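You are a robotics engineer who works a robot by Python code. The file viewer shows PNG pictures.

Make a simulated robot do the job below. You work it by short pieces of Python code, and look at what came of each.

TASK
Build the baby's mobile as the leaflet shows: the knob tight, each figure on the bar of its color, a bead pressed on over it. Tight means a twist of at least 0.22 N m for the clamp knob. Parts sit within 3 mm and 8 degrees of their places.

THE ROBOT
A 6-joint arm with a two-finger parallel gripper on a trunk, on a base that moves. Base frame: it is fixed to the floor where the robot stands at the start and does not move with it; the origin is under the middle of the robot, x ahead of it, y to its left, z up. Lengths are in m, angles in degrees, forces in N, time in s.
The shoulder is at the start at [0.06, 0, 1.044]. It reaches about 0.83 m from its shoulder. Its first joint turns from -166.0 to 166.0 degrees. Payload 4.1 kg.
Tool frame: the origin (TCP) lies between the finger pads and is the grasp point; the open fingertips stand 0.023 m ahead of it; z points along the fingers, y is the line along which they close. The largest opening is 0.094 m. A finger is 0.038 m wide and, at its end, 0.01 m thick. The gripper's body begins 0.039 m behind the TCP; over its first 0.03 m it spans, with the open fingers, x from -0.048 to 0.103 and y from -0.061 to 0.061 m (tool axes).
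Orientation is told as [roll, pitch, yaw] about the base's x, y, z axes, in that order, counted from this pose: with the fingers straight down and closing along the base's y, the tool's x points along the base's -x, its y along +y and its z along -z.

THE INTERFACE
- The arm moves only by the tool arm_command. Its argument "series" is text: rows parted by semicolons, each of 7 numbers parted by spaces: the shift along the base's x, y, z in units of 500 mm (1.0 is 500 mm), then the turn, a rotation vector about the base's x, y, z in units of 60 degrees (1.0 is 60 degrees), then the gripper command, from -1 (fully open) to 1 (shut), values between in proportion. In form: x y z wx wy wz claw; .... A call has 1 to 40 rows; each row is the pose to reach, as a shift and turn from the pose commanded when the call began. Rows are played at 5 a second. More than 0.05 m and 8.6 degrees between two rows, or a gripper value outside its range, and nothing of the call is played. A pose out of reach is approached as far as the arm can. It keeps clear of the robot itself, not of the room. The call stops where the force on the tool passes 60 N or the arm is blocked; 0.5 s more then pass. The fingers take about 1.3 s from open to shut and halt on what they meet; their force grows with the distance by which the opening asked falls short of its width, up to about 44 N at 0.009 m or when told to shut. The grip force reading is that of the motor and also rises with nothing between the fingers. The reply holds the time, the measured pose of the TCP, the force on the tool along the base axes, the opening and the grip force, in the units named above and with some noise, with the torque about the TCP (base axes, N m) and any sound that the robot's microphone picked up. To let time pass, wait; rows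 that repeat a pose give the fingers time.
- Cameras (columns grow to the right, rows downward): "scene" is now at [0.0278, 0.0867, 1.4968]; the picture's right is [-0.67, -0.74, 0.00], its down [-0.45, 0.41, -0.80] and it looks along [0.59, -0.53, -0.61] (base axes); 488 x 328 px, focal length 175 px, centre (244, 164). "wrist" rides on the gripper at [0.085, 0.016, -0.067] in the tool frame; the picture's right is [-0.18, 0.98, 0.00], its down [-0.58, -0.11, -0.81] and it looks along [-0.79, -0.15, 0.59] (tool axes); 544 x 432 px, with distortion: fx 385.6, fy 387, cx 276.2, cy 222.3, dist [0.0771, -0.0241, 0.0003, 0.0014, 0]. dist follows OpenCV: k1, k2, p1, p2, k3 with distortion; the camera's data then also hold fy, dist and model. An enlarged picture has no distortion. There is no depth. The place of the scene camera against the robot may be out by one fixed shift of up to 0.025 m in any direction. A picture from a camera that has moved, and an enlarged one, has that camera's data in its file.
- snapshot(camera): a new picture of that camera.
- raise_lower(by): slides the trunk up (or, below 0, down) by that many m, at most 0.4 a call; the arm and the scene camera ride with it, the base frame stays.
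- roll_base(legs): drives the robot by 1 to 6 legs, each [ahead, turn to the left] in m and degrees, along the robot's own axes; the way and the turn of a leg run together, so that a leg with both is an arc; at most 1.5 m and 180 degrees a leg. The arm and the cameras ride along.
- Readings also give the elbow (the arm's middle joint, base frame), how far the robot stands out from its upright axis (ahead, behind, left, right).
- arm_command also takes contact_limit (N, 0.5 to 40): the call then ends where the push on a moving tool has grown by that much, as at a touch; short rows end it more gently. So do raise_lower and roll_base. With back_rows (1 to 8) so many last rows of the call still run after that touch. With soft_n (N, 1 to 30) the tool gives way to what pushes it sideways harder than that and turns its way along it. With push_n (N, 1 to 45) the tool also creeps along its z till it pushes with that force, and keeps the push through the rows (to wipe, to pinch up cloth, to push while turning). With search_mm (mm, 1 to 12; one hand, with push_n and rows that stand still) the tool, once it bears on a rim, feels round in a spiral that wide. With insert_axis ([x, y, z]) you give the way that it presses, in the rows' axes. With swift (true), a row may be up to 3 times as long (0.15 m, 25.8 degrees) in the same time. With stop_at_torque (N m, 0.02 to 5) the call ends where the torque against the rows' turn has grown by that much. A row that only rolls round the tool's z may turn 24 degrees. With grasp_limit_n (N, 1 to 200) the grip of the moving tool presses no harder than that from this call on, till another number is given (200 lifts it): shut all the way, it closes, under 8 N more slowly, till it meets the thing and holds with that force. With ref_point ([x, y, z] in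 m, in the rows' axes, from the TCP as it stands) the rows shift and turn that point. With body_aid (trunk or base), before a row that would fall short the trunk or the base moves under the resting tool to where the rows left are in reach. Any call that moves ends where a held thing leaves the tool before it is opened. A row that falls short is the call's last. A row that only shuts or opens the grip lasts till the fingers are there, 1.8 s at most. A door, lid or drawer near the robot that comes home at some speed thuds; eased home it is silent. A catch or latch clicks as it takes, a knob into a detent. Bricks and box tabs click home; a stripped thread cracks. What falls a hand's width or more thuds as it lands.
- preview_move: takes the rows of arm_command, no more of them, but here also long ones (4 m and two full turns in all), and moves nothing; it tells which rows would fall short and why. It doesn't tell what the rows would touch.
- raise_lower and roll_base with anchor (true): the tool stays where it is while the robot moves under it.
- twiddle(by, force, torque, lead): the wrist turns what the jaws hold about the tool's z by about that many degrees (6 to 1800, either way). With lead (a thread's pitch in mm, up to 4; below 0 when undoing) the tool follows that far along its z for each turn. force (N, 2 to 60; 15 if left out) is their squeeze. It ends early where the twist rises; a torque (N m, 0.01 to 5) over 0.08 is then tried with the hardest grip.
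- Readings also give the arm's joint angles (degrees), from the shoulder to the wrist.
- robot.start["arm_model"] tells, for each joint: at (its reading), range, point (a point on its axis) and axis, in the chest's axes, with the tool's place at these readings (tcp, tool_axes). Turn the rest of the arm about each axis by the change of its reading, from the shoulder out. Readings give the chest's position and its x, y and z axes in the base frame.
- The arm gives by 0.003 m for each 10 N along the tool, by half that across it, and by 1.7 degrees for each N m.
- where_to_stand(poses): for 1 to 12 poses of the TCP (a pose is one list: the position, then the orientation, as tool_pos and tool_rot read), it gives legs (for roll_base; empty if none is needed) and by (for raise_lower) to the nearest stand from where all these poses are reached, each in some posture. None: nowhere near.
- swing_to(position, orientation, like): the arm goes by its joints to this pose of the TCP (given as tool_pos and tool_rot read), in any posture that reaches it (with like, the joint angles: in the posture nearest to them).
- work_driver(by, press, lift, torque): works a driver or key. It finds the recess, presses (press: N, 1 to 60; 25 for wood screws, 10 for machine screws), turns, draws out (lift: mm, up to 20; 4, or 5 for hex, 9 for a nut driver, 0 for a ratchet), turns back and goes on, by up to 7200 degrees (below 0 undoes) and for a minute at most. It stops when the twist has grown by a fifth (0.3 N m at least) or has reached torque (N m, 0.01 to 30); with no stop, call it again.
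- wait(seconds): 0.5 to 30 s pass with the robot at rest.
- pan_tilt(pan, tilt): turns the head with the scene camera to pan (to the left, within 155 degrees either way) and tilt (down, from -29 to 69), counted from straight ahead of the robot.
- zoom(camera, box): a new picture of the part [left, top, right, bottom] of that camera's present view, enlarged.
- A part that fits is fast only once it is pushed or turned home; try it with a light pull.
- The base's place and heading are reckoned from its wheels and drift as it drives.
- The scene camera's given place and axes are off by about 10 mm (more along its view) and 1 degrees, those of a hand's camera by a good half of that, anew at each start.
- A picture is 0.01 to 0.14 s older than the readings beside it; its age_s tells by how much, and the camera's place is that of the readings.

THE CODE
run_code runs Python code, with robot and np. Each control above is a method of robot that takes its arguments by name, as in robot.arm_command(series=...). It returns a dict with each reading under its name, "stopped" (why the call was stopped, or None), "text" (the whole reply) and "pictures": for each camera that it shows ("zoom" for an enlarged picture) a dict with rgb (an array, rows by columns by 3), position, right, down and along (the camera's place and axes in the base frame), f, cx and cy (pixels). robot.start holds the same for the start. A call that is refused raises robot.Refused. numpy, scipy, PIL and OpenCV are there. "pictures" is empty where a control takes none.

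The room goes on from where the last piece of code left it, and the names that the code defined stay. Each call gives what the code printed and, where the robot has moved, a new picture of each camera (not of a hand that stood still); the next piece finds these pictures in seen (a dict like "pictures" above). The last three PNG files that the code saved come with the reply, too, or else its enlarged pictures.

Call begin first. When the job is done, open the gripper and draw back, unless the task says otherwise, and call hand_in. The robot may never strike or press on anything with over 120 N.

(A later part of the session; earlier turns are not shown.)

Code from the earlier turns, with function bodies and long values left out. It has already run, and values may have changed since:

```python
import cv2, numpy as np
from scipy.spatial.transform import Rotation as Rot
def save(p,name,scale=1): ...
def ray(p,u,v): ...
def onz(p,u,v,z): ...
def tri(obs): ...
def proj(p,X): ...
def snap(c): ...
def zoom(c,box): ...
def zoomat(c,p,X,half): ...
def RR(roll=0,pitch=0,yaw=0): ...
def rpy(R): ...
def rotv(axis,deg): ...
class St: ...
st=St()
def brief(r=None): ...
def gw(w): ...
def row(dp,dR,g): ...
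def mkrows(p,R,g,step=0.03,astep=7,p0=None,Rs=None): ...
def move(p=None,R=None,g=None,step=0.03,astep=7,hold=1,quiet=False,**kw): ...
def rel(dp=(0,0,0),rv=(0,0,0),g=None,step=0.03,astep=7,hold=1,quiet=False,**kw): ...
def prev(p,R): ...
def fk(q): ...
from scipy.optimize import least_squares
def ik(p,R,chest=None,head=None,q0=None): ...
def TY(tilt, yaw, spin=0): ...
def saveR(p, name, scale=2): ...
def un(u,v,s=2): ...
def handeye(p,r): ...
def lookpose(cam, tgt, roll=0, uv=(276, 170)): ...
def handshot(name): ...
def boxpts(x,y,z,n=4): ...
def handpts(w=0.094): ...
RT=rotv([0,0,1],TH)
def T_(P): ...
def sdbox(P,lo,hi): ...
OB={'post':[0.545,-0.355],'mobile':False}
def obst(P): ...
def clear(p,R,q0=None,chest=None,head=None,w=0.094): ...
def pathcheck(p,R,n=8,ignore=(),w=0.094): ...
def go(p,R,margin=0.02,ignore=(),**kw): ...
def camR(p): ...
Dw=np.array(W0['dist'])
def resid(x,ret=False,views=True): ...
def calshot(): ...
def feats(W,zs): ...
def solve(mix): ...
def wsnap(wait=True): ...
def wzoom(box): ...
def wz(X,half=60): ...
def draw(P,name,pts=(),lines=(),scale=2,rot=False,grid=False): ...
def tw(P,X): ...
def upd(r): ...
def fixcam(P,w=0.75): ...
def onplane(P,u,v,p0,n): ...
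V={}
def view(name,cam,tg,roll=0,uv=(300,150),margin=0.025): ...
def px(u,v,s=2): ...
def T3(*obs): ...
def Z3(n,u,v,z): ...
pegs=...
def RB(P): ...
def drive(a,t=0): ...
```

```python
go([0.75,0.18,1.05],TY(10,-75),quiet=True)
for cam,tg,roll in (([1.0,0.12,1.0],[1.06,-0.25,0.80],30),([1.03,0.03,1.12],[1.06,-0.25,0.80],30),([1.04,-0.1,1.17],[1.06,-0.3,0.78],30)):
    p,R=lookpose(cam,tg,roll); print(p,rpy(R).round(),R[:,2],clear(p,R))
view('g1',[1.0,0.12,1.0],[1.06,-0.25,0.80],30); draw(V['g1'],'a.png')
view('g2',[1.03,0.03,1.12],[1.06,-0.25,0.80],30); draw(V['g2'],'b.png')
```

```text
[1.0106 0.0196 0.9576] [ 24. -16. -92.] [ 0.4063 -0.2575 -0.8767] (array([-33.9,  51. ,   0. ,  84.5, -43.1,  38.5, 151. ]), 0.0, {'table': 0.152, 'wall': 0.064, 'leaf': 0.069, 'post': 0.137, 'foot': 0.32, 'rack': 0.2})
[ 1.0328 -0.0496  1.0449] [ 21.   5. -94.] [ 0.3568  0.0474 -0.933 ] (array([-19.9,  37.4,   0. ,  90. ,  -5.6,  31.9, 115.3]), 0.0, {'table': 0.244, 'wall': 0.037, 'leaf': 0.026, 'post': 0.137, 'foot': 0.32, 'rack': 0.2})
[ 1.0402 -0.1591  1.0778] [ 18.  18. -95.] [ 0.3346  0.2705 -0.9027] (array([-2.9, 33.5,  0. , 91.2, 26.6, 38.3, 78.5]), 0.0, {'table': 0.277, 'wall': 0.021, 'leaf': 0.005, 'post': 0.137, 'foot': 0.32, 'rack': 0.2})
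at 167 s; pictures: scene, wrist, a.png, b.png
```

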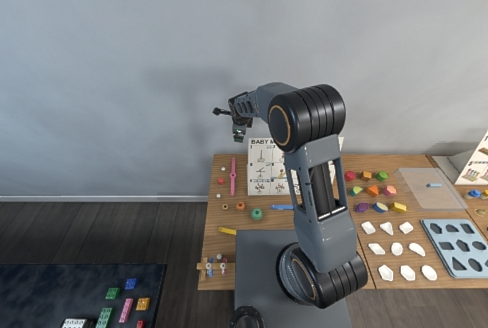

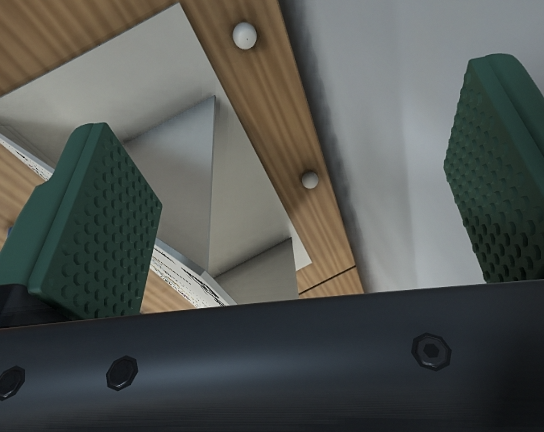

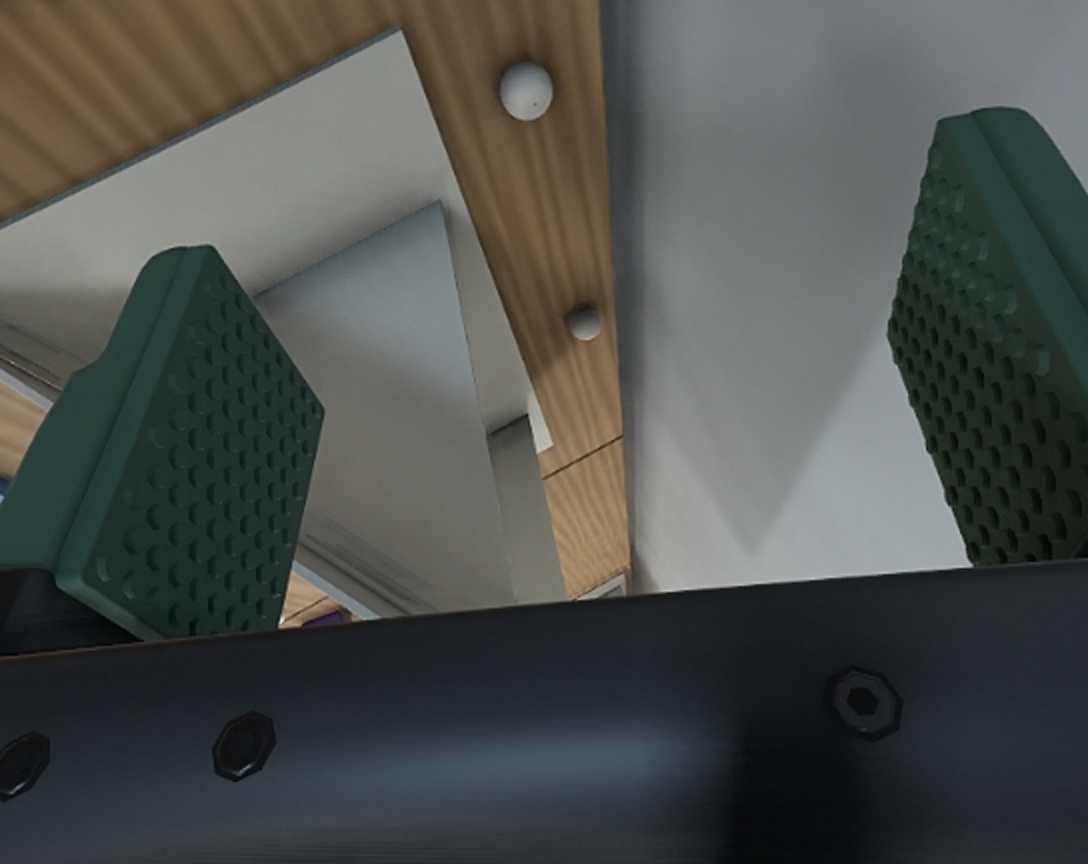

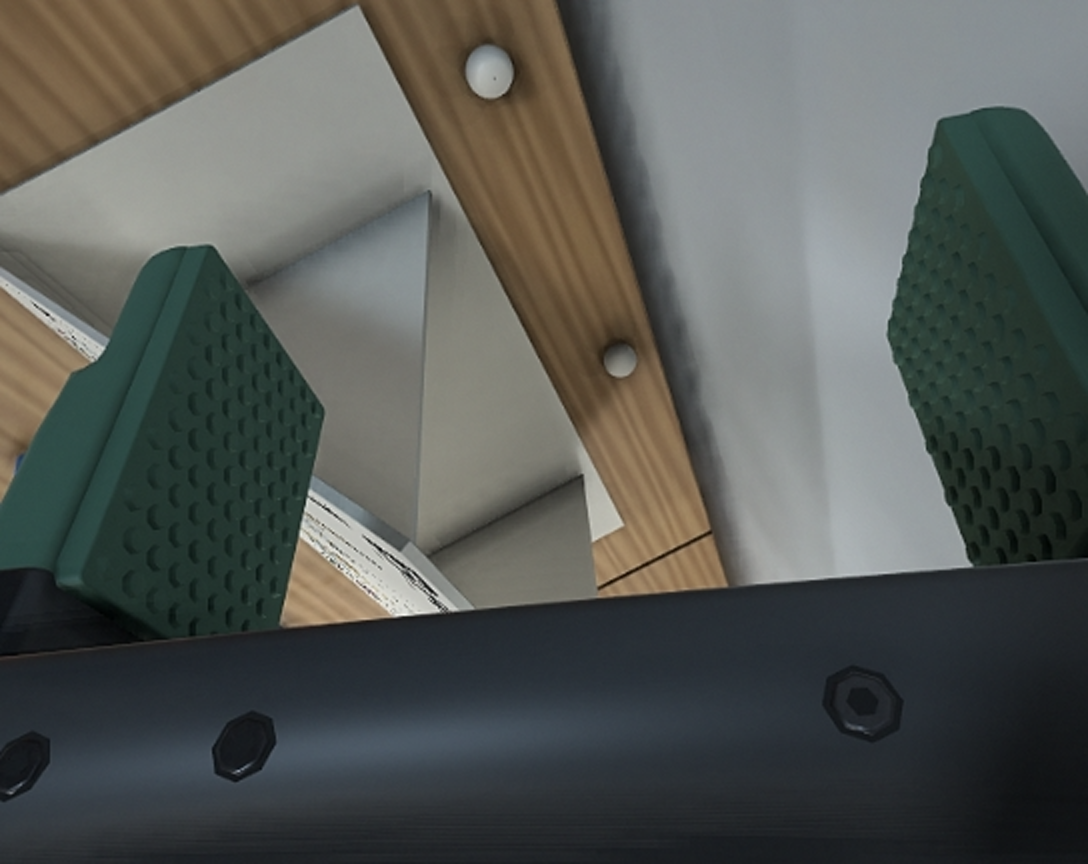

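```python
print('bead5',T3(('g1',526,91),('g2',489,71)),'bead6',T3(('g1',584,323),('g2',620,359)))
print('plate L',T3(('g1',401,29),('g2',358,6)),'plate R',T3(('g1',553,445),('g2',624,524)))
print('gusset1 foot',T3(('g1',441,200),('g2',430,191)),'gusset2 foot',T3(('g1',528,414),('g2',582,475)))
print('seam',T3(('g1',623,437),('g2',710,532)))
print('edge',Z3('g1',600,5,0.757),Z3('g2',557,5,0.757),Z3('g2',645,310,0.757))
o,d=ray(V['g2'],*px(416,541)); print('gusset top',o+d*(-0.172-o[1])/d[1])
```

```text
bead5 (array([ 1.0601, -0.1328,  0.7683]), [0.0001, 0.0001]) bead6 (array([ 1.0577, -0.3316,  0.7673]), [0.0002, 0.0002])
plate L (array([ 1.0242, -0.087 ,  0.7613]), [0.0003, 0.0003]) plate R (array([ 1.0028, -0.5025,  0.7643]), [0.0004, 0.0004])
gusset1 foot (array([ 1.0102, -0.1688,  0.7633]), [0.0002, 0.0002]) gusset2 foot (array([ 0.9966, -0.4197,  0.7643]), [0.0003, 0.0003])
seam (array([ 1.0639, -0.5796,  0.7634]), [0.0006, 0.0006])
edge [ 1.1015 -0.1257  0.757 ] [ 1.1004 -0.1295  0.757 ] [ 1.0862 -0.3151  0.757 ]
gusset top [ 0.9526 -0.172   0.9505]
at 167 s; pictures: none, as the robot has not moved
```

```python
ZT=0.758
go([0.98,0.03,1.05],TY(20,-4.6,-60),quiet=True)
R=TY(50,-4.6,0); print(pathcheck([1.03,0.06,1.0],R))
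go([1.03,0.06,1.0],R,g=0.9,hold=6)
nw=RT[:,0]
rel(nw*0.045,step=0.004,contact_limit=2)
print(T_(st.p+st.R@[-0.019,0,0.023]))
if not st.r['stopped']:
    rel(nw*0.038,step=0.001,contact_limit=2)
    print(T_(st.p+st.R@[-0.019,0,0.023]))
```

```text
({'table': 0.193, 'wall': 0.082, 'leaf': 0.072, 'post': 0.136, 'foot': 0.32, 'rack': 0.199}, 0, array([-37. ,  46.1,   0. ,  94.2, -96.9,  28.1, 124.2]))
pos [1.0309, 0.0585, 0.9981] rot [0.6, -50.0, -5.2] F [0.5, 0.3, -0.9] T [-0.01, 0.02, -0.01] w 0.0041 g 0.0 J [-36.9, 46.1, 0.0, 94.5, -97.7, 27.9, 125.3]  
   >> mean force: [-0.02, 0.46, -0.05]
   >> joints allow a turn about the tool's z of: [40.0, -290.0]
pos [1.0768, 0.0559, 0.9977] rot [0.6, -50.0, -5.3] F [0.3, 0.5, 0.7] T [0.0, -0.02, 0.01] w 0.0041 g 0.0 J [-33.9, 51.4, 0.0, 83.9, -89.7, 25.6, 113.9]  
   >> joints allow a turn about the tool's z of: [60.0, -280.0]
[[0.6544 0.2996 0.9976]]
pos [1.1045, 0.0519, 0.9982] rot [0.6, -50.0, -5.2] F [-0.6, -0.5, 0.6] T [-0.03, -0.02, 0.02] w 0.0041 g 0.0 J [-32.2, 55.0, 0.0, 76.5, -82.7, 24.6, 104.8] STOP stopped in row 31: the force on the tool changed by as much as was asked; the commanded pose now lies on the row's line, as far along as the tool got
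   >> joints allow a turn about the tool's z of: [70.0, -270.0]
   >> stopped in row 31: the force on the tool changed by as much as was asked; the commanded pose now lies on the row's line, as far along as the tool got
[[0.6827 0.2988 0.9985]]
at 182 s; pictures: scene, wrist
```

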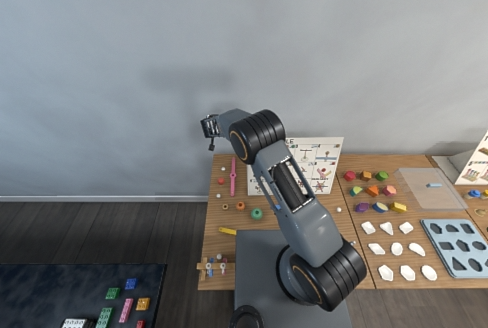

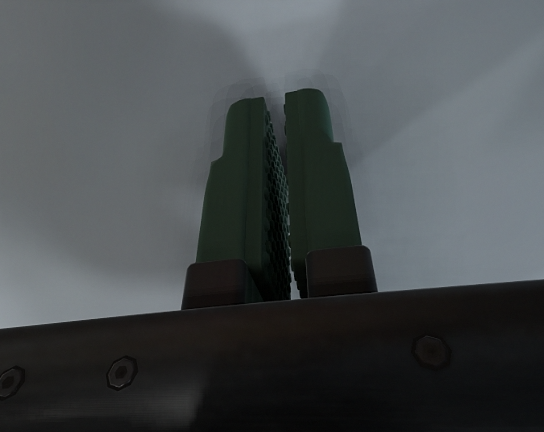

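```python
rel(-nw*0.1,quiet=True)
def obst(P):
    d={}; Q=T_(P)
    d['table']=sdbox(Q,[0,-2,ZT-.04],[0.664,0.345,ZT])
    d['wall']=0.683-Q[:,0]
    L=(np.atleast_2d(P)-OB['leafO'])@rotv([0,0,1],OB['leafA'])
    B=np.c_[L[:,0]*0.866-(L[:,2]-0.007)*0.5,L[:,1],L[:,0]*0.5+(L[:,2]-0.007)*0.866]
    d['board']=sdbox(B,[0,-0.42,-0.005],[0.005,0,0.301])
    d['plate']=sdbox(L,[0,-0.42,0],[0.193,0,0.005])
    g=np.maximum(np.maximum(-B[:,0],(L[:,0]-0.183)*0.957+L[:,2]*0.29),-L[:,2])
    dy=np.minimum(np.abs(L[:,1]+0.084),np.abs(L[:,1]+0.336))-0.002
    d['gusset']=np.hypot(np.maximum(g,0),np.maximum(dy,0))
    r=np.linalg.norm(P[:,:2]-OB['post'],axis=1)
    d['post']=np.hypot(np.maximum(r-0.008,0),np.maximum(P[:,2]-1.042,0))
    d['foot']=np.hypot(np.maximum(r-0.078,0),np.maximum(P[:,2]-0.782,0))
    if OB['mobile']: d['mobile']=np.hypot(np.maximum(r-0.14,0),np.maximum(P[:,2]-1.06,0))
    d['rack']=sdbox(Q,[0.042,-0.01,ZT],[0.108,0.335,0.90])
    return d
OB['leafO']=np.array([0.8326,-0.0761,ZT]); OB['leafA']=-3.1
def handpts(w=0.094):
    return np.vstack([boxpts((-.019,.019),(w/2,w/2+.012),(-.039,.023),5),boxpts((-.019,.019),(-w/2-.012,-w/2),(-.039,.023),5),
      boxpts((-.032,.032),(-.054,.054),(-.1,-.039),7),boxpts((-.049,-.03),(-.022,.022),(-.085,-.039),4),boxpts((.034,.106),(0.0,.034),(-.095,-.052),6),boxpts((-.036,.036),(-.036,.036),(-.15,-.1),5)])
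R=TY(45,-93,90); print(R[:,0]); 
pt=np.array([0.882,-0.035,0.86]); print(clear(pt,R,q0=[-30,50,0,80,60,70,0],w=0.004))
print(pathcheck([0.86,0.03,1.0],TY(10,-4.6,0),w=0.004))
```

```text
[-0.9986  0.0523 -0.    ]
(array([-39.3,  65. ,   0. ,  84.9, -37.2,  66.9,  64.7]), 0.0, {'table': 0.076, 'wall': 0.196, 'board': 0.018, 'plate': 0.08, 'gusset': 0.1, 'post': 0.138, 'foot': 0.328, 'rack': 0.199})
({'table': 0.202, 'wall': 0.118, 'board': 0.089, 'plate': 0.231, 'gusset': 0.164, 'post': 0.138, 'foot': 0.328, 'rack': 0.199}, 0, array([-37.5,  28.4,   0. , 113.4, -12.1,  30.8,  48. ]))
at 183 s; pictures: scene, wrist
```

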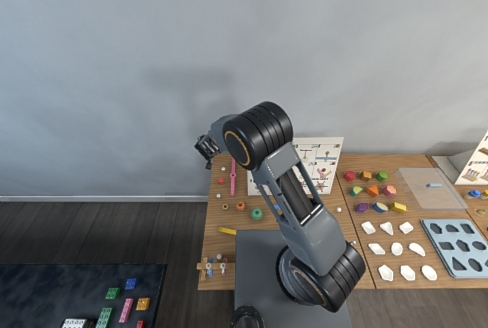

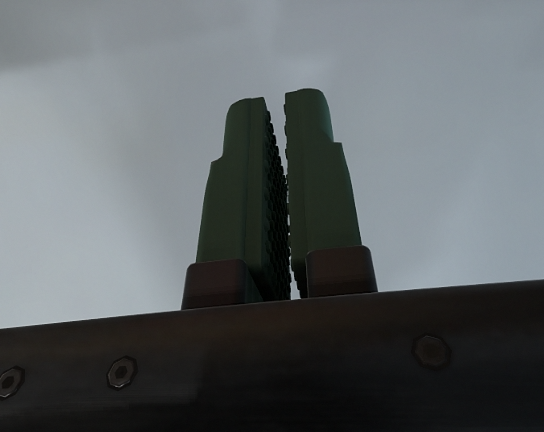

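```python
go([0.86,0.03,1.0],TY(10,-4.6,0),quiet=True)
R=TY(55,-93,90)
go([0.876,0.0,0.88],R,quiet=True); go([0.874,-0.04,0.86],R,margin=0.01)
Wa=wsnap(); S=snap('scene'); Za=zoom('scene',[235,130,355,210]); 
rel([0,-0.022,0],step=0.0007,contact_limit=5,hold=3)
Wb=wsnap(); brief(); Zb=zoom('scene',[235,130,355,210])
save(np.vstack([np.hstack([Wa['rgb'],Wb['rgb']])[:,:976],np.hstack([Za['rgb'],Zb['rgb']])]),'a.png')
```

```text
pos [0.8727, -0.0394, 0.8587] rot [-54.7, 0.0, -2.9] F [0.2, 0.7, -0.5] T [0.03, 0.01, -0.03] w 0.0041 g 0.1 J [-41.4, 68.9, 0.0, 82.0, -40.1, 75.7, 67.4]  
   >> joints allow a turn about the tool's z of: [100.0, -240.0]
pos [0.8729, -0.062, 0.8607] rot [-54.7, 0.0, -2.9] F [0.3, 1.7, 1.1] T [-0.01, -0.03, 0.03] w 0.0043 g 0.3 J [-39.2, 67.3, 0.0, 85.6, -42.2, 73.5, 68.0]  
   >> mean force: [-0.02, 1.32, 0.99]
   >> joints allow a turn about the tool's z of: [100.0, -240.0]
pos [0.8729, -0.062, 0.8606] rot [-54.7, 0.0, -2.9] F [0.0, 0.7, 1.4] T [-0.02, 0.02, -0.02] w 0.0043 g 0.4 J [-39.2, 67.3, 0.0, 85.6, -42.2, 73.5, 68.0]  
   >> mean force: [0.28, 0.94, 0.63]
at 196 s; pictures: scene, wrist, a.png
```

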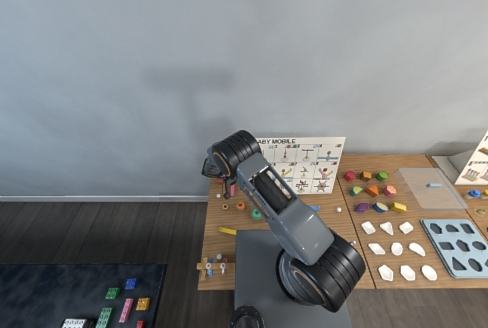

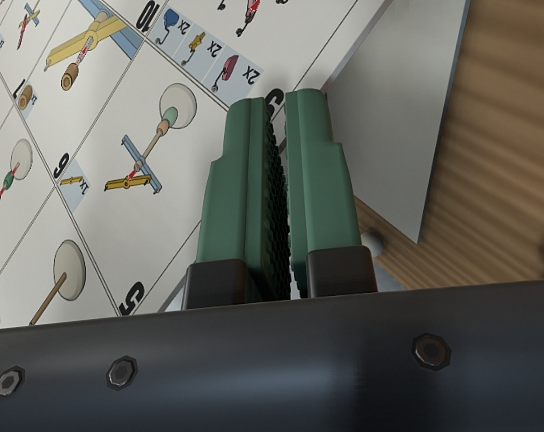

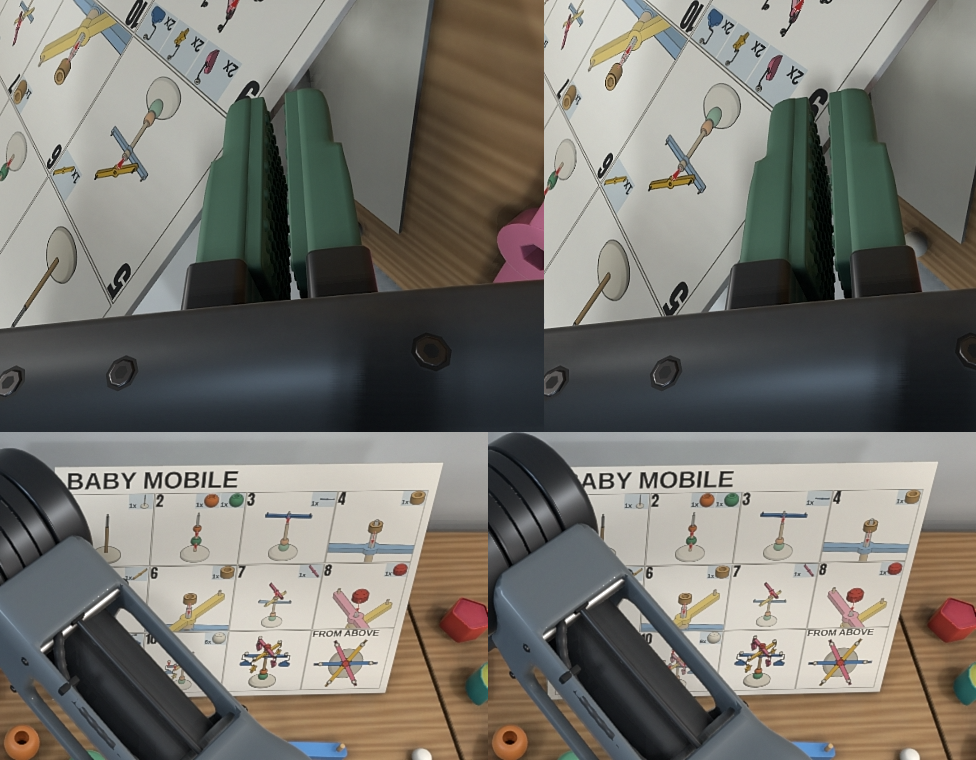

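```python
rel([0,0.06,0.02],quiet=True); go([0.84,0.03,1.05],TY(10,-4.6,0),g=-1,quiet=True)
def clear(p,R,q0=None,chest=None,head=None,w=0.094):
    q,e,J=ik(p,R,chest,head,q0)
    H=handpts(w)@R.T+p
    out={k:v.min() for k,v in obst(H).items()}
    for a,b,rad in ((J[1],J[3],0.06),(J[3],J[4],0.055),(J[4],J[5],0.04)):
        P=a+np.linspace(0,1,40)[:,None]*(b-a)
        for k,v in obst(P).items(): out[k]=min(out[k],v.min()-rad)
    return q,e,{k:round(float(v),3) for k,v in out.items()}
L0=np.array([0.8326,-0.083,ZT]); b6=np.array([1.0577,-0.3316,0.7675]); b5=np.array([1.0601,-0.1328,0.7675])
for bx in (0.42,0.46,0.50):
  ch=[bx,-0.1934-(bx-0.42)*0.072,1.159]
  for sh in (0.04,0.06):
    OB['leafO']=L0-nw*sh
    for b in (b6,b5):
      for tilt in (3,8):
        R=TY(tilt,-4.6); p=b-R@[-0.006,0,0.017]
        q,e,c=clear(p,R,q0=[10,60,0,60,0,60,0],chest=ch,head=-4.1,w=0.035); print(bx,sh,b[1],tilt,q,e,{k:c[k] for k in('wall','board','gusset','plate','table')})
OB['leafO']=L0
```

```text
0.42 0.04 -0.3316 3 [ 9.2 80.6  0.  54.5  0.7 41.9 -9.2] 0.0 {'wall': 0.006, 'board': -0.007, 'gusset': 0.082, 'plate': 0.06, 'table': 0.002}
0.42 0.04 -0.3316 8 [  9.4  77.8   0.   61.3   2.3  33.  -10.8] 0.0 {'wall': 0.011, 'board': -0.013, 'gusset': 0.077, 'plate': 0.057, 'table': 0.0}
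0.42 0.04 -0.1328 3 [-10.8  78.8   0.   58.6  -0.9  39.7  12. ] 0.0 {'wall': 0.02, 'board': -0.009, 'gusset': 0.015, 'plate': 0.051, 'table': 0.002}
0.42 0.04 -0.1328 8 [-11.1  76.2   0.   64.9  -3.1  31.1  14.2] 0.0 {'wall': 0.025, 'board': -0.016, 'gusset': 0.015, 'plate': 0.051, 'table': 0.0}
0.42 0.06 -0.3316 3 [ 9.2 80.6  0.  54.5  0.7 41.9 -9.2] 0.0 {'wall': 0.006, 'board': 0.007, 'gusset': 0.087, 'plate': 0.068, 'table': 0.002}
0.42 0.06 -0.3316 8 [  9.4  77.8   0.   61.3   2.3  33.  -10.8] 0.0 {'wall': 0.011, 'board': 0.002, 'gusset': 0.093, 'plate': 0.057, 'table': 0.0}
0.42 0.06 -0.1328 3 [-10.8  78.8   0.   58.6  -0.9  39.7  12. ] 0.0 {'wall': 0.02, 'board': 0.006, 'gusset': 0.021, 'plate': 0.068, 'table': 0.002}
0.42 0.06 -0.1328 8 [-11.1  76.2   0.   64.9  -3.1  31.1  14.2] 0.0 {'wall': 0.025, 'board': -0.0, 'gusset': 0.022, 'plate': 0.057, 'table': 0.0}
0.46 0.04 -0.3316 3 [  9.9  73.7   0.   70.1   0.9  33.2 -10.1] 0.0 {'wall': 0.006, 'board': 0.011, 'gusset': 0.082, 'plate': 0.06, 'table': 0.002}
0.46 0.04 -0.3316 8 [ 10.2  71.8   0.   75.3   3.2  25.  -12.4] 0.0 {'wall': 0.011, 'board': 0.002, 'gusset': 0.077, 'plate': 0.057, 'table': 0.0}
0.46 0.04 -0.1328 3 [-11.6  72.5   0.   73.1  -1.2  31.5  13.1] 0.0 {'wall': 0.02, 'board': 0.007, 'gusset': 0.03, 'plate': 0.051, 'table': 0.002}
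0.46 0.04 -0.1328 8 [-12.   70.7   0.   78.1  -4.3  23.5  16.4] 0.0 {'wall': 0.025, 'board': -0.002, 'gusset': 0.028, 'plate': 0.051, 'table': 0.0}
0.46 0.06 -0.3316 3 [  9.9  73.7   0.   70.1   0.9  33.2 -10.1] 0.0 {'wall': 0.006, 'board': 0.027, 'gusset': 0.089, 'plate': 0.068, 'table': 0.002}
0.46 0.06 -0.3316 8 [ 10.2  71.8   0.   75.3   3.2  25.  -12.4] 0.0 {'wall': 0.011, 'board': 0.019, 'gusset': 0.088, 'plate': 0.057, 'table': 0.0}
0.46 0.06 -0.1328 3 [-11.6  72.5   0.   73.1  -1.2  31.5  13.1] 0.0 {'wall': 0.02, 'board': 0.024, 'gusset': 0.021, 'plate': 0.068, 'table': 0.002}
0.46 0.06 -0.1328 8 [-12.   70.7   0.   78.1  -4.3  23.5  16.4] 0.0 {'wall': 0.025, 'board': 0.015, 'gusset': 0.022, 'plate': 0.057, 'table': 0.0}
0.5 0.04 -0.3316 3 [ 10.7  68.7   0.   82.4   1.2  25.9 -11.2] 0.0 {'wall': 0.006, 'board': 0.025, 'gusset': 0.082, 'plate': 0.06, 'table': 0.002}
0.5 0.04 -0.3316 8 [ 11.   67.3   0.   86.8   4.7  18.1 -14.9] 0.0 {'wall': 0.011, 'board': 0.014, 'gusset': 0.077, 'plate': 0.057, 'table': 0.0}
0.5 0.04 -0.1328 3 [-12.6  67.8   0.   84.9  -1.6  24.4  14.5] 0.0 {'wall': 0.02, 'board': 0.02, 'gusset': 0.029, 'plate': 0.051, 'table': 0.002}
0.5 0.04 -0.1328 8 [-13.   66.5   0.   89.1  -6.5  16.8  19.6] 0.0 {'wall': 0.025, 'board': 0.009, 'gusset': 0.029, 'plate': 0.051, 'table': 0.0}
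0.5 0.06 -0.3316 3 [ 10.7  68.7   0.   82.4   1.2  25.9 -11.2] 0.0 {'wall': 0.006, 'board': 0.042, 'gusset': 0.096, 'plate': 0.068, 'table': 0.002}
0.5 0.06 -0.3316 8 [ 11.   67.3   0.   86.8   4.7  18.1 -14.9] 0.0 {'wall': 0.011, 'board': 0.032, 'gusset': 0.094, 'plate': 0.057, 'table': 0.0}
0.5 0.06 -0.1328 3 [-12.6  67.8   0.   84.9  -1.6  24.4  14.5] 0.0 {'wall': 0.02, 'board': 0.038, 'gusset': 0.035, 'plate': 0.068, 'table': 0.002}
0.5 0.06 -0.1328 8 [-13.   66.5   0.   89.1  -6.5  16.8  19.6] 0.0 {'wall': 0.025, 'board': 0.027, 'gusset': 0.035, 'plate': 0.057, 'table': 0.0}
at 199 s; pictures: scene, wrist
```

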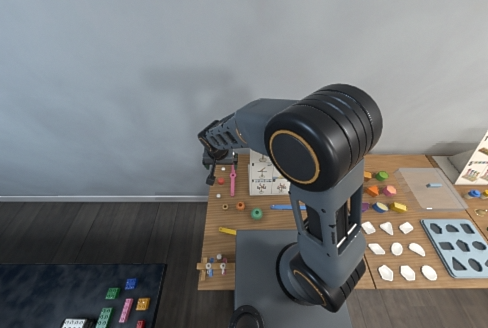

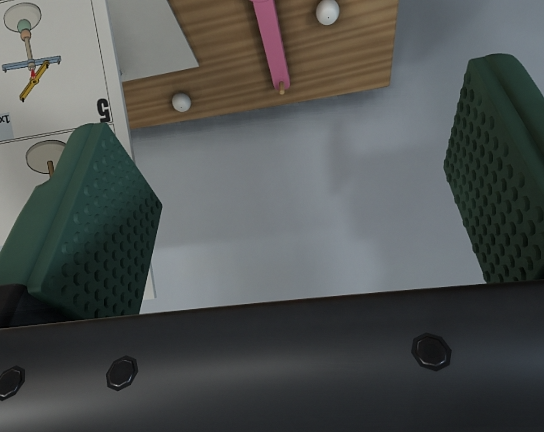

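```python
from scipy.ndimage import map_coordinates, gaussian_filter
def circ(c,r,n=60,a0=0,a1=360,R=np.eye(3)):
    a=np.radians(np.linspace(a0,a1,n)); return np.array(c)+np.c_[r*np.cos(a),r*np.sin(a),0*a]@R.T
def sph(c,r,P,n=60,a0=0,a1=360):
    c=np.array(c);d=c-P['position'];D=np.linalg.norm(d);d/=D
    u=np.cross(d,[0,0,1.]);u/=np.linalg.norm(u);v=np.cross(u,d)
    a=np.radians(np.linspace(a0,a1,n)); rr=r*np.sqrt(1-(r/D)**2)
    return c-d*r*r/D+rr*(np.cos(a)[:,None]*u+np.sin(a)[:,None]*v)
def efit(pics,fun,x0,rng=(14,8,4,3),prior=None,name=None,chan=None,scale=1,crop=None):
    x=np.array(x0,float); x0=x.copy()
    ims=[]
    for P in pics:
        a=P['rgb'].astype(float)
        a=chan(a) if chan else np.log(a+20)
        ims.append([gaussian_filter(a[...,k],1.0) for k in range(a.shape[2])])
    for rg in rng:
        obs=[]
        for pi,P in enumerate(pics):
            for ci,C in enumerate(fun(x,P)):
                uv=proj(P,C); t=np.gradient(uv,axis=0); t/=np.linalg.norm(t,axis=1)[:,None]+1e-9; n=np.c_[-t[:,1],t[:,0]]
                s=np.arange(-rg,rg+.01,0.25); Q=uv[:,None]+s[None,:,None]*n[:,None]
                G=sum(np.gradient(map_coordinates(I,[Q[...,1],Q[...,0]],order=1,mode='nearest'),axis=1)**2 for I in ims[pi])**0.5
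                k=(G*np.exp(-0.5*(s/rg)**2)).argmax(1); g=G[np.arange(len(k)),k]
                ok=(uv[:,0]>2)&(uv[:,1]>2)&(uv[:,0]<P['rgb'].shape[1]-3)&(uv[:,1]<P['rgb'].shape[0]-3)&(g>0.002)
                obs.append((pi,ci,uv+s[k][:,None]*n,n,ok))
        def f(x):
            Cs=[fun(x,P) for P in pics]
            r=[(((proj(pics[pi],Cs[pi][ci])-q)*n).sum(1))[ok] for pi,ci,q,n,ok in obs]
            if prior is not None: r.append((x-x0)/np.array(prior))
            return np.concatenate(r)
        s_=least_squares(f,x,loss='cauchy',f_scale=max(0.7,rg/5),x_scale='jac'); x=s_.x
    q=float((np.abs(s_.fun)<1.2).mean())
    if name: save(np.hstack([draw(P,None,lines=fun(x,P),scale=scale) for P in pics]),name)
    return x,round(q,2)
def hover(X,yaw=-4.6,h=0.09,back=0.0,tilt=0,**kw):
    R=TY(tilt,yaw); p=np.array(X)+[0,0,h]+R[:,0]*(0.0)+rotv([0,0,1],yaw)@np.array([-back,0,0]); return go(p,R,quiet=True,**kw)
b1=np.array([0.995,0.046,0.7675])
hover(b1,h=0.09,back=0.06); W=wsnap(); A1=wz(b1,40); draw(W,'a.png',pts=[b1])
hover(b1,yaw=-60,h=0.09,back=0.06); W=wsnap(); A2=wz(b1,40)
save(np.hstack([A1['rgb'],A2['rgb']]),'b.png')
```

```text
at 204 s; pictures: scene, wrist, a.png, b.png
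```

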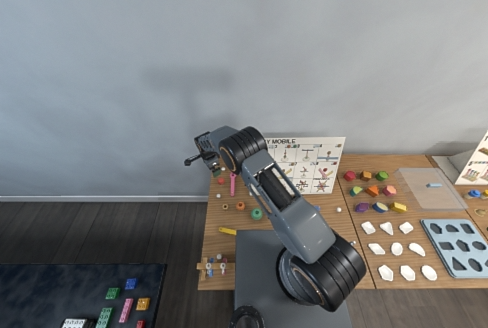

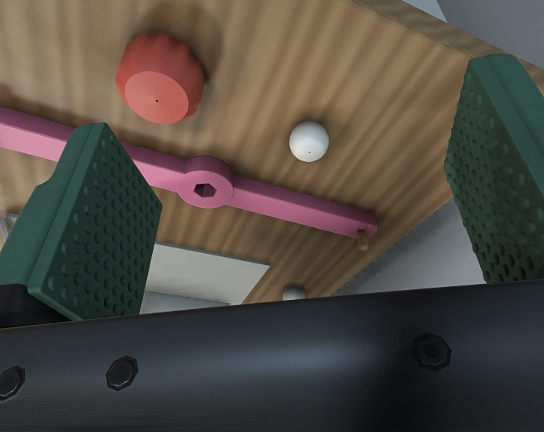

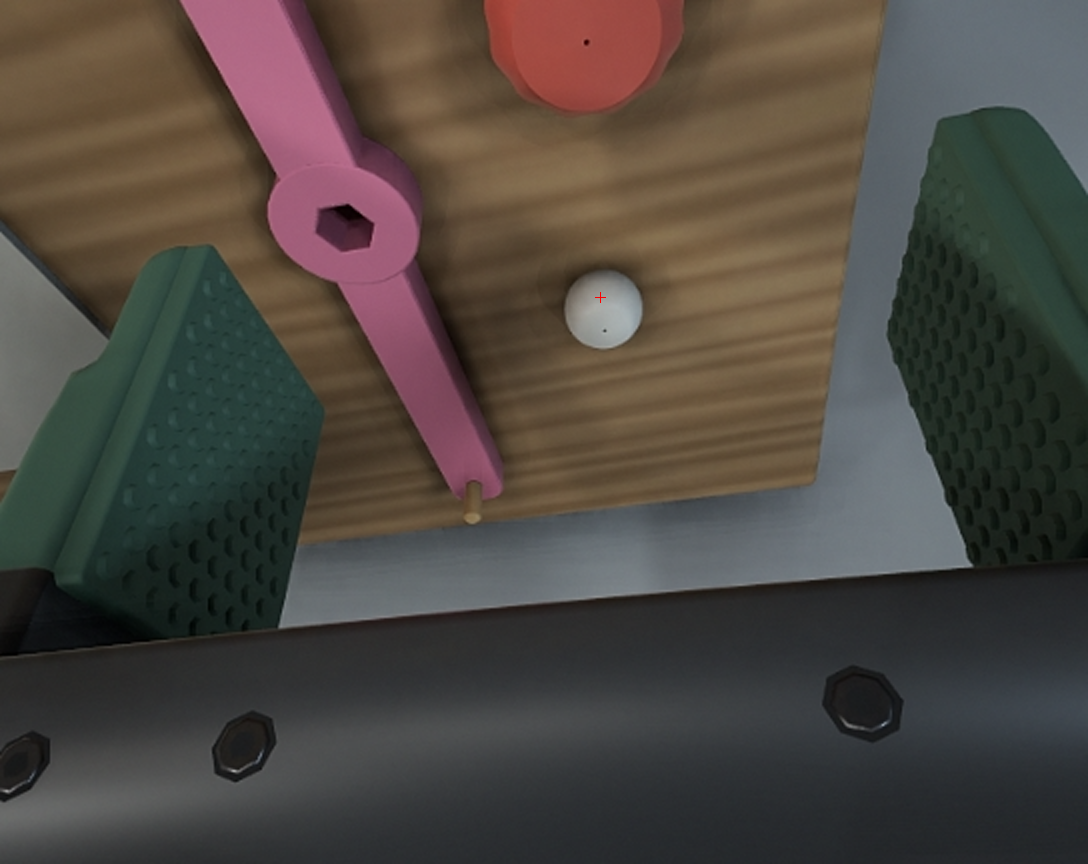

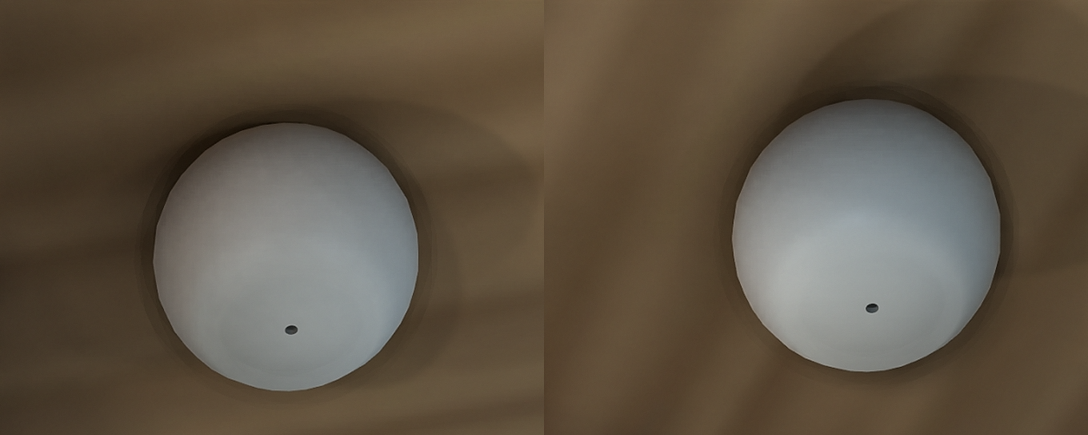

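```python
def whitecenter(P,X=None):
    a=P['rgb'].astype(float); m=((a[...,2]/(a[...,0]+1)>0.86)&(a[...,1]/(a[...,0]+1)<1.25)&(a.mean(2)>35)).astype(np.uint8)
    m=cv2.morphologyEx(m,cv2.MORPH_OPEN,np.ones((9,9),np.uint8))
    n,lab,s,c=cv2.connectedComponentsWithStats(m); uv=proj(P,X)[0]
    ks=[k for k in range(1,n) if s[k,4]>500]; k=min(ks,key=lambda k:np.linalg.norm(c[k]-uv)); return c[k]
cs=[whitecenter(P,b1) for P in (A1,A2)]
c,e=tri([(A1,*cs[0]),(A2,*cs[1])]); print(c,e)
x,q=efit([A1,A2],lambda x,P:[sph(x[:3],x[3],P)],[*c,0.01],name='b.png'); print(x,q); b1=x[:3]; RB_=x[3]
print('top dot',tri([(A1,291,330),(A2,872-544,308)]))
Wh=W
Wq=V['h1']=W
print('knob dot',tri([(A1,*proj(A1,onz(A1,0,0,0))[0])]*0+[(W,157,101),(fixcam(dict(A1,f=385.6,cx=276.2,cy=222.3,fy=387.0,dist=Dw),0) if False else dict(A1,f=385.6,cx=276.2,cy=222.3,fy=387.0,dist=Dw),*px(586,42))]))
W1h=dict(A1,f=385.6,cx=276.2,cy=222.3,fy=387.0,dist=Dw)
print('pink hub',tri([(W,205,190),(W1h,*px(345,227))]),'peg',tri([(W,364,247.5),(W1h,*px(473,517))]))
print('corner',onz(W1h,*px(816,483),0.758))
```

```text
[0.9988 0.0471 0.7695] [0.0, 0.0]
[0.9991 0.046  0.7682 0.0104] 0.64
top dot (array([0.9991, 0.0461, 0.7762]), [0.0001, 0.0001])
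knob dot (array([0.9221, 0.0585, 0.7837]), [0.0003, 0.0003])
pink hub (array([ 0.9538, -0.0063,  0.7715]), [0.0002, 0.0002]) peg (array([ 1.0639, -0.0142,  0.7851]), [0.0002, 0.0002])
corner [1.1191 0.1033 0.758 ]
at 204 s; pictures: b.png
```

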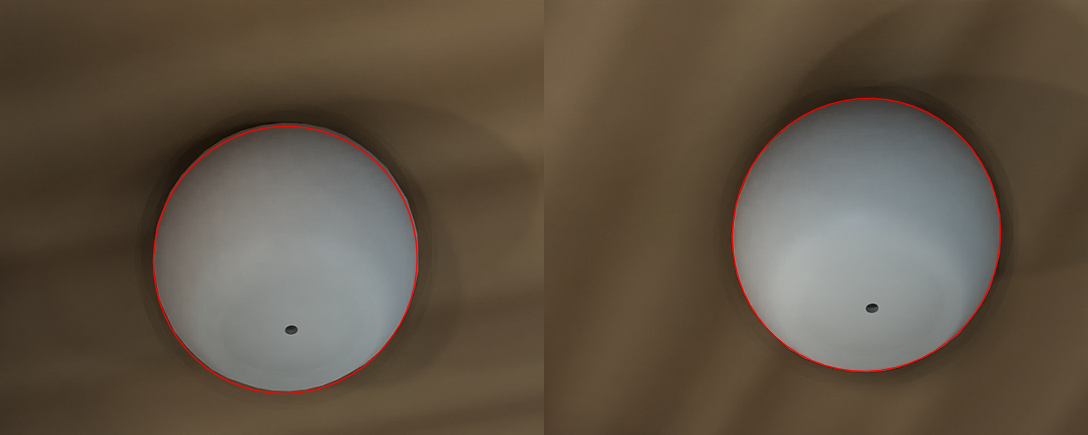

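```python
ZT=0.7595; BZ=0.768
def settle(p,R=None,tol=0.0005,n=3,**kw):
    for i in range(n):
        d=np.array(p)-st.p; rv=np.zeros(3) if R is None else Rot.from_matrix(R@st.R.T).as_rotvec(degrees=True)
        if np.linalg.norm(d)<tol and np.linalg.norm(rv)<0.3: break
        rel(d,rv,quiet=True,hold=1,**kw)
    return (np.array(p)-st.p)*1000
def findbead(X,z=BZ,name=None,half=45):
    wsnap(); P=wz(X,half); c=onz(P,*whitecenter(P,X),z)
    x,q=efit([P],lambda x,P:[sph([x[0],x[1],z],x[2],P)],[c[0],c[1],0.0104],name=name); 
    return np.array([x[0],x[1],z]),round(x[2],5),q
R=TY(0,-4.6)
go(b1+[0,0,0.06],R,g=gw(0.04),quiet=True,hold=4); print(st.p-b1, settle(b1+[0,0,0.05],R))
c,r_,q=findbead(b1,name='a.png'); print(c,r_,q, st.R.T@(c-st.p))
move(c+[0,0,0.028],R,quiet=True); print(st.p-c,settle(c+[0,0,0.0175],R))
c2,r_,q=findbead(c,name='b.png',half=60); print(c2,r_,q, st.R.T@(c2-st.p)); brief()
```

```text
[0.0001 0.0014 0.0606] [-1.1395 -0.3012 -0.1948]
[0.9981 0.046  0.768 ] 0.01052 1.0 [ 0.001  -0.0009  0.0501]
[ 0.0016 -0.0021  0.0293] [ 1.0414 -0.8292  1.4042]
[0.9992 0.0458 0.768 ] 0.01053 1.0 [-0.0022 -0.0009  0.0161]
pos [0.9975, 0.0466, 0.7841] rot [0.0, 0.0, -4.7] F [0.0, 0.1, -0.6] T [0.0, -0.01, -0.01] w 0.0397 g 0.0 J [-29.5, 79.1, 0.0, 57.8, 0.0, 43.1, 30.1]  
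   >> mean force: [0.03, -0.23, -0.14]
at 212 s; pictures: scene, wrist, a.png, b.png
```

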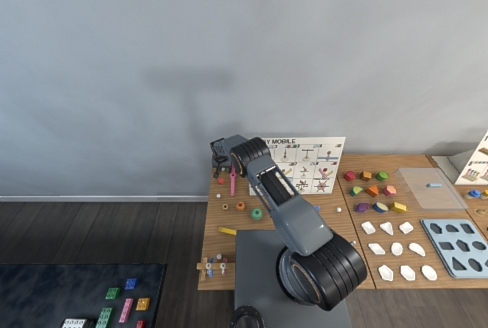

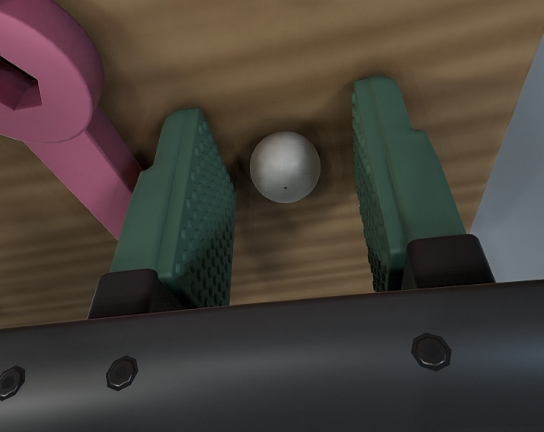

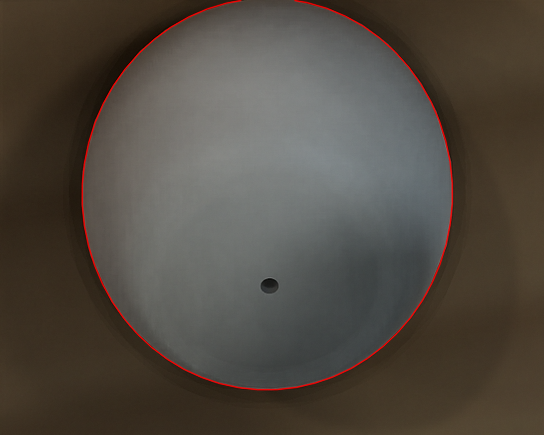

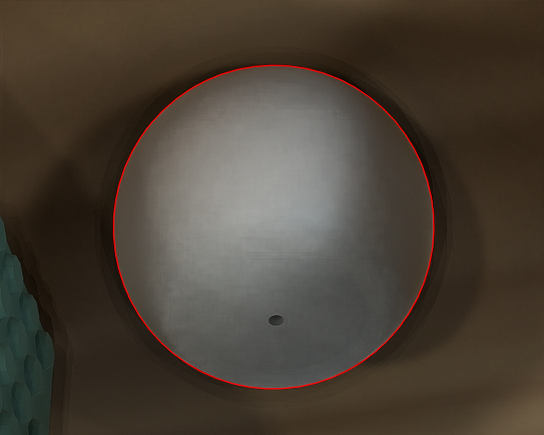

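```python
RBD=0.0105
def beadrel(X,half=60):
    wsnap(); P=wz(X,half); c=onz(P,*whitecenter(P,X),X[2])
    x,q=efit([P],lambda x,P:[sph(x,RBD,P)],c); return P['tR'].T@(x-P['tp']),q
rel([0,0,0.008],quiet=True)
t0,_=beadrel(c2); p0=st.p.copy(); cum=np.zeros(3)
for d in [(1,0,0),(1,0,0),(1,0,0),(-1,0,0),(-1,0,0),(-1,0,0),(0,1,0),(0,1,0),(0,-1,0),(0,-1,0),(0,0,1),(0,0,1),(0,0,-1),(0,0,-1)]:
    rel(np.array(d)*0.001,quiet=True); pa=st.p.copy(); cum+=d; t,q=beadrel(c2)
    print(cum,'vis',(-(st.R@(t-t0))*1000).round(2),'fused',((st.p-p0)*1000).round(2),'before wait',((pa-p0)*1000).round(2),st.r['joint angles'],q)
```

```text
[1. 0. 0.] vis [ 1.05  0.01 -0.19] fused [ 0.86  0.2  -0.31] before wait [ 0.84  0.24 -0.26] [-29.4, 78.0, 0.0, 58.5, 0.0, 43.6, 30.0] 1.0
[2. 0. 0.] vis [2.04 0.04 0.7 ] fused [2.46 0.55 1.09] before wait [2.3  0.44 1.15] [-29.3, 78.0, 0.0, 58.2, 0.0, 43.8, 29.9] 1.0
[3. 0. 0.] vis [ 2.98 -0.94  0.57] fused [ 3.36 -0.45  0.79] before wait [ 3.39 -0.48  0.85] [-29.2, 78.1, 0.0, 58.0, 0.0, 43.9, 29.8] 1.0
[2. 0. 0.] vis [ 3.01 -0.82 -0.52] fused [ 3.12 -0.35 -0.2 ] before wait [ 3.09 -0.38 -0.28] [-29.2, 78.3, 0.0, 57.8, 0.0, 43.9, 29.8] 1.0
[1. 0. 0.] vis [ 2.04 -0.61 -0.58] fused [2.31 0.3  0.06] before wait [ 1.79  0.07 -0.67] [-29.3, 78.1, 0.0, 58.2, 0.0, 43.7, 29.9] 1.0
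[0. 0. 0.] vis [ 0.37 -0.49  0.04] fused [ 0.09 -0.12  0.46] before wait [-0.02 -0.07  0.37] [-29.4, 77.8, 0.0, 58.9, 0.0, 43.4, 29.9] 1.0
[0. 1. 0.] vis [ 0.48  0.62 -0.08] fused [0.31 1.23 0.64] before wait [0.34 1.33 0.63] [-29.5, 77.9, 0.0, 58.6, 0.0, 43.6, 30.0] 1.0
[0. 2. 0.] vis [ 0.46  0.62 -0.04] fused [0.51 1.33 0.64] before wait [0.51 1.33 0.64] [-29.5, 77.9, 0.0, 58.6, 0.0, 43.5, 30.0] 1.0
[0. 1. 0.] vis [-0.5   0.8  -0.16] fused [-0.75  1.06  0.36] before wait [-1.02  0.95 -0.32] [-29.5, 77.7, 0.0, 59.0, 0.0, 43.4, 30.1] 1.0
[0. 0. 0.] vis [-0.52 -0.1   0.7 ] fused [-0.19  0.09  0.93] before wait [-0.2   0.07  0.97] [-29.4, 77.5, 0.0, 59.3, 0.0, 43.3, 30.0] 1.0
[0. 0. 1.] vis [-0.6  -1.    1.61] fused [-0.74 -0.59  2.09] before wait [-0.82 -0.55  2.12] [-29.4, 77.3, 0.0, 59.6, 0.0, 43.2, 29.9] 1.0
[0. 0. 2.] vis [-0.6  -0.87  2.49] fused [-0.62 -0.48  2.99] before wait [-0.72 -0.47  2.96] [-29.4, 77.2, 0.0, 59.7, 0.0, 43.2, 29.9] 1.0
[0. 0. 1.] vis [ 0.41 -0.89  1.34] fused [ 0.9  -0.73  2.17] before wait [ 0.72 -0.83  2.04] [-29.3, 77.5, 0.0, 59.1, 0.0, 43.4, 29.9] 1.0
[0. 0. 0.] vis [ 0.48 -0.71 -0.38] fused [ 0.87 -0.42  0.53] before wait [ 0.87 -0.42  0.53] [-29.3, 77.8, 0.0, 58.8, 0.0, 43.4, 29.9] 1.0
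at 227 s; pictures: scene, wrist, 391_zoom.png, 395_zoom.png, 399_zoom.png
```

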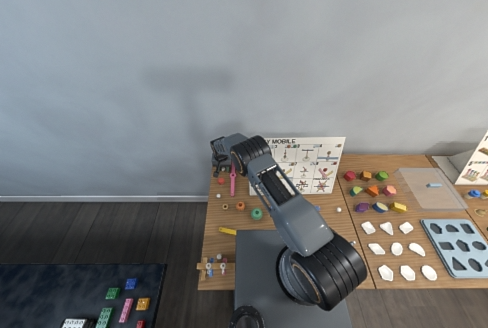

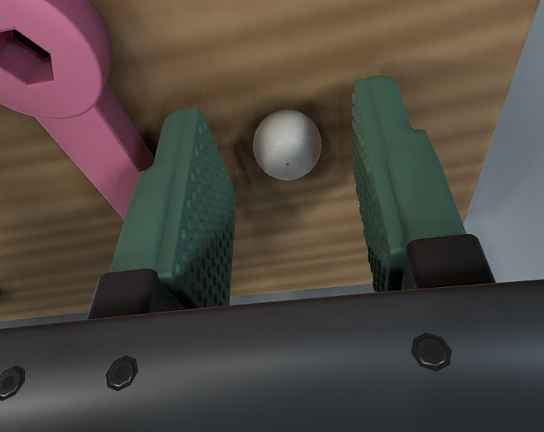

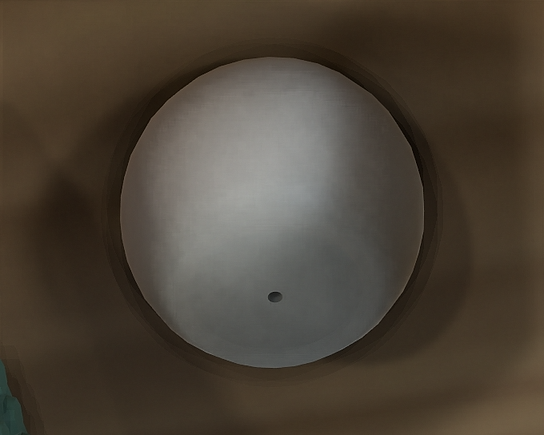

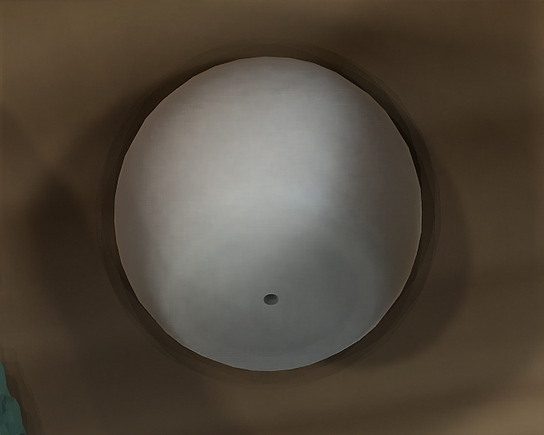

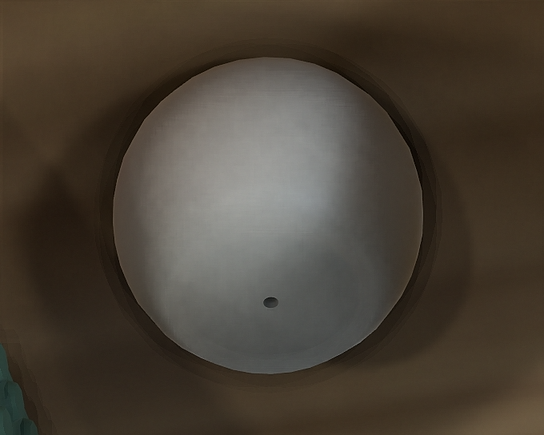

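```python
st.c=st.p.copy(); st.cR=st.R.copy()
def cmd(rows,dp,rv,**kw):
    r=upd(robot.arm_command(series='; '.join(rows),**kw))
    if r['stopped'] or any(k in kw for k in('push_n','soft_n','search_mm','ref_point')) or np.linalg.norm(st.c+dp-st.p)>0.005:
        st.c=st.p.copy(); st.cR=st.R.copy()
    else:
        st.c=st.c+dp; st.c+=0.3*(st.p-st.c)
        st.cR=Rot.from_rotvec(rv,degrees=True).as_matrix()@st.cR
        st.cR=Rot.from_rotvec(0.3*Rot.from_matrix(st.R@st.cR.T).as_rotvec()).as_matrix()@st.cR
    return r
def sync(): st.c=st.p.copy(); st.cR=st.R.copy()
def rel(dp=(0,0,0),rv=(0,0,0),g=None,step=0.03,astep=7,hold=1,quiet=False,**kw):
    if g is not None: st.grip=g
    dp=np.array(dp,float);rv=np.array(rv,float)
    n=int(max(1,np.ceil(np.linalg.norm(dp)/step-1e-6),np.ceil(np.linalg.norm(rv)/astep-1e-6)))
    done=0
    while done<n:
        m=min(n-done,40-hold)
        rows=[row(dp*(i+1)/n,rv*(i+1)/n,st.grip) for i in range(m)]
        done+=m
        if done==n: rows+=[rows[-1]]*hold
        r=cmd(rows,dp*m/n,rv*m/n,**kw)
        if r['stopped']: break
    if not quiet or r['stopped']: brief(r)
    return r
def move(p=None,R=None,**kw):
    if np.linalg.norm(st.c-st.p)>0.005: sync()
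    dp=np.zeros(3) if p is None else np.array(p,float)-st.c
    rv=np.zeros(3) if R is None else Rot.from_matrix(R@st.cR.T).as_rotvec(degrees=True)
    return rel(dp,rv,**kw)
def settle(p,R=None,tol=0.0005,n=5,wts=(1,1,0.5),**kw):
    for i in range(n):
        if np.linalg.norm((np.array(p)-st.p)*wts)<tol: break
        move(np.array(p)+np.random.randn(3)*0.00012,R,quiet=True,**kw)
    return ((np.array(p)-st.p)*1000).round(2)
def grip(g,n=None,quiet=False):
    kw={} if n is None else {'grasp_limit_n':n}
    return rel(g=g,hold=2,quiet=quiet,**kw)
def drive(a,t=0):
    r=upd(robot.roll_base(legs=[[a,t]])); sync(); print('drive',r['stopped'],r['time_s'],r['robot x, y, heading'],r['chest position'],np.degrees(np.arctan2(r['chest axes'][0][1],r['chest axes'][0][0])).round(2)); return r
b1=np.array([0.9988,0.046,BZ])
move(b1+[0,0,0.0175],R,quiet=True); print(settle(b1+[0,0,0.0175],R)); print(beadrel(b1))
grip(1,12); print(beadrel(b1)); 
rel([0,0,0.04]); t,q=beadrel(st.p+st.R@[0,0,0.017]); print(t,q); draw(wz(st.p+st.R@t,70),'a.png',scale=1)
```

```text
[-0.05 -0.28  0.99]
(array([ 0.0003, -0.0006,  0.0165]), 1.0)
pos [0.9994, 0.0461, 0.7854] rot [-0.1, 0.1, -4.6] F [-0.6, -0.4, 0.0] T [0.02, 0.01, -0.01] w 0.0198 g 12.2 J [-29.3, 79.3, 0.0, 57.1, -0.1, 43.7, 30.0]  
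   >> mean force: [0.04, 0.01, 0.12]
   >> joints allow a turn about the tool's z of: [140.0, -200.0]
(array([-0.0007, -0.0014,  0.0169]), 0.66)
pos [0.9975, 0.0451, 0.8278] rot [-0.1, 0.0, -4.6] F [-0.2, 0.0, -0.6] T [-0.05, 0.0, 0.02] w 0.0198 g 11.7 J [-29.3, 72.4, 0.0, 63.1, -0.1, 44.5, 29.9]  
   >> joints allow a turn about the tool's z of: [140.0, -200.0]
[0.0003 0.     0.017 ] 0.83
at 235 s; pictures: scene, wrist, a.png
```

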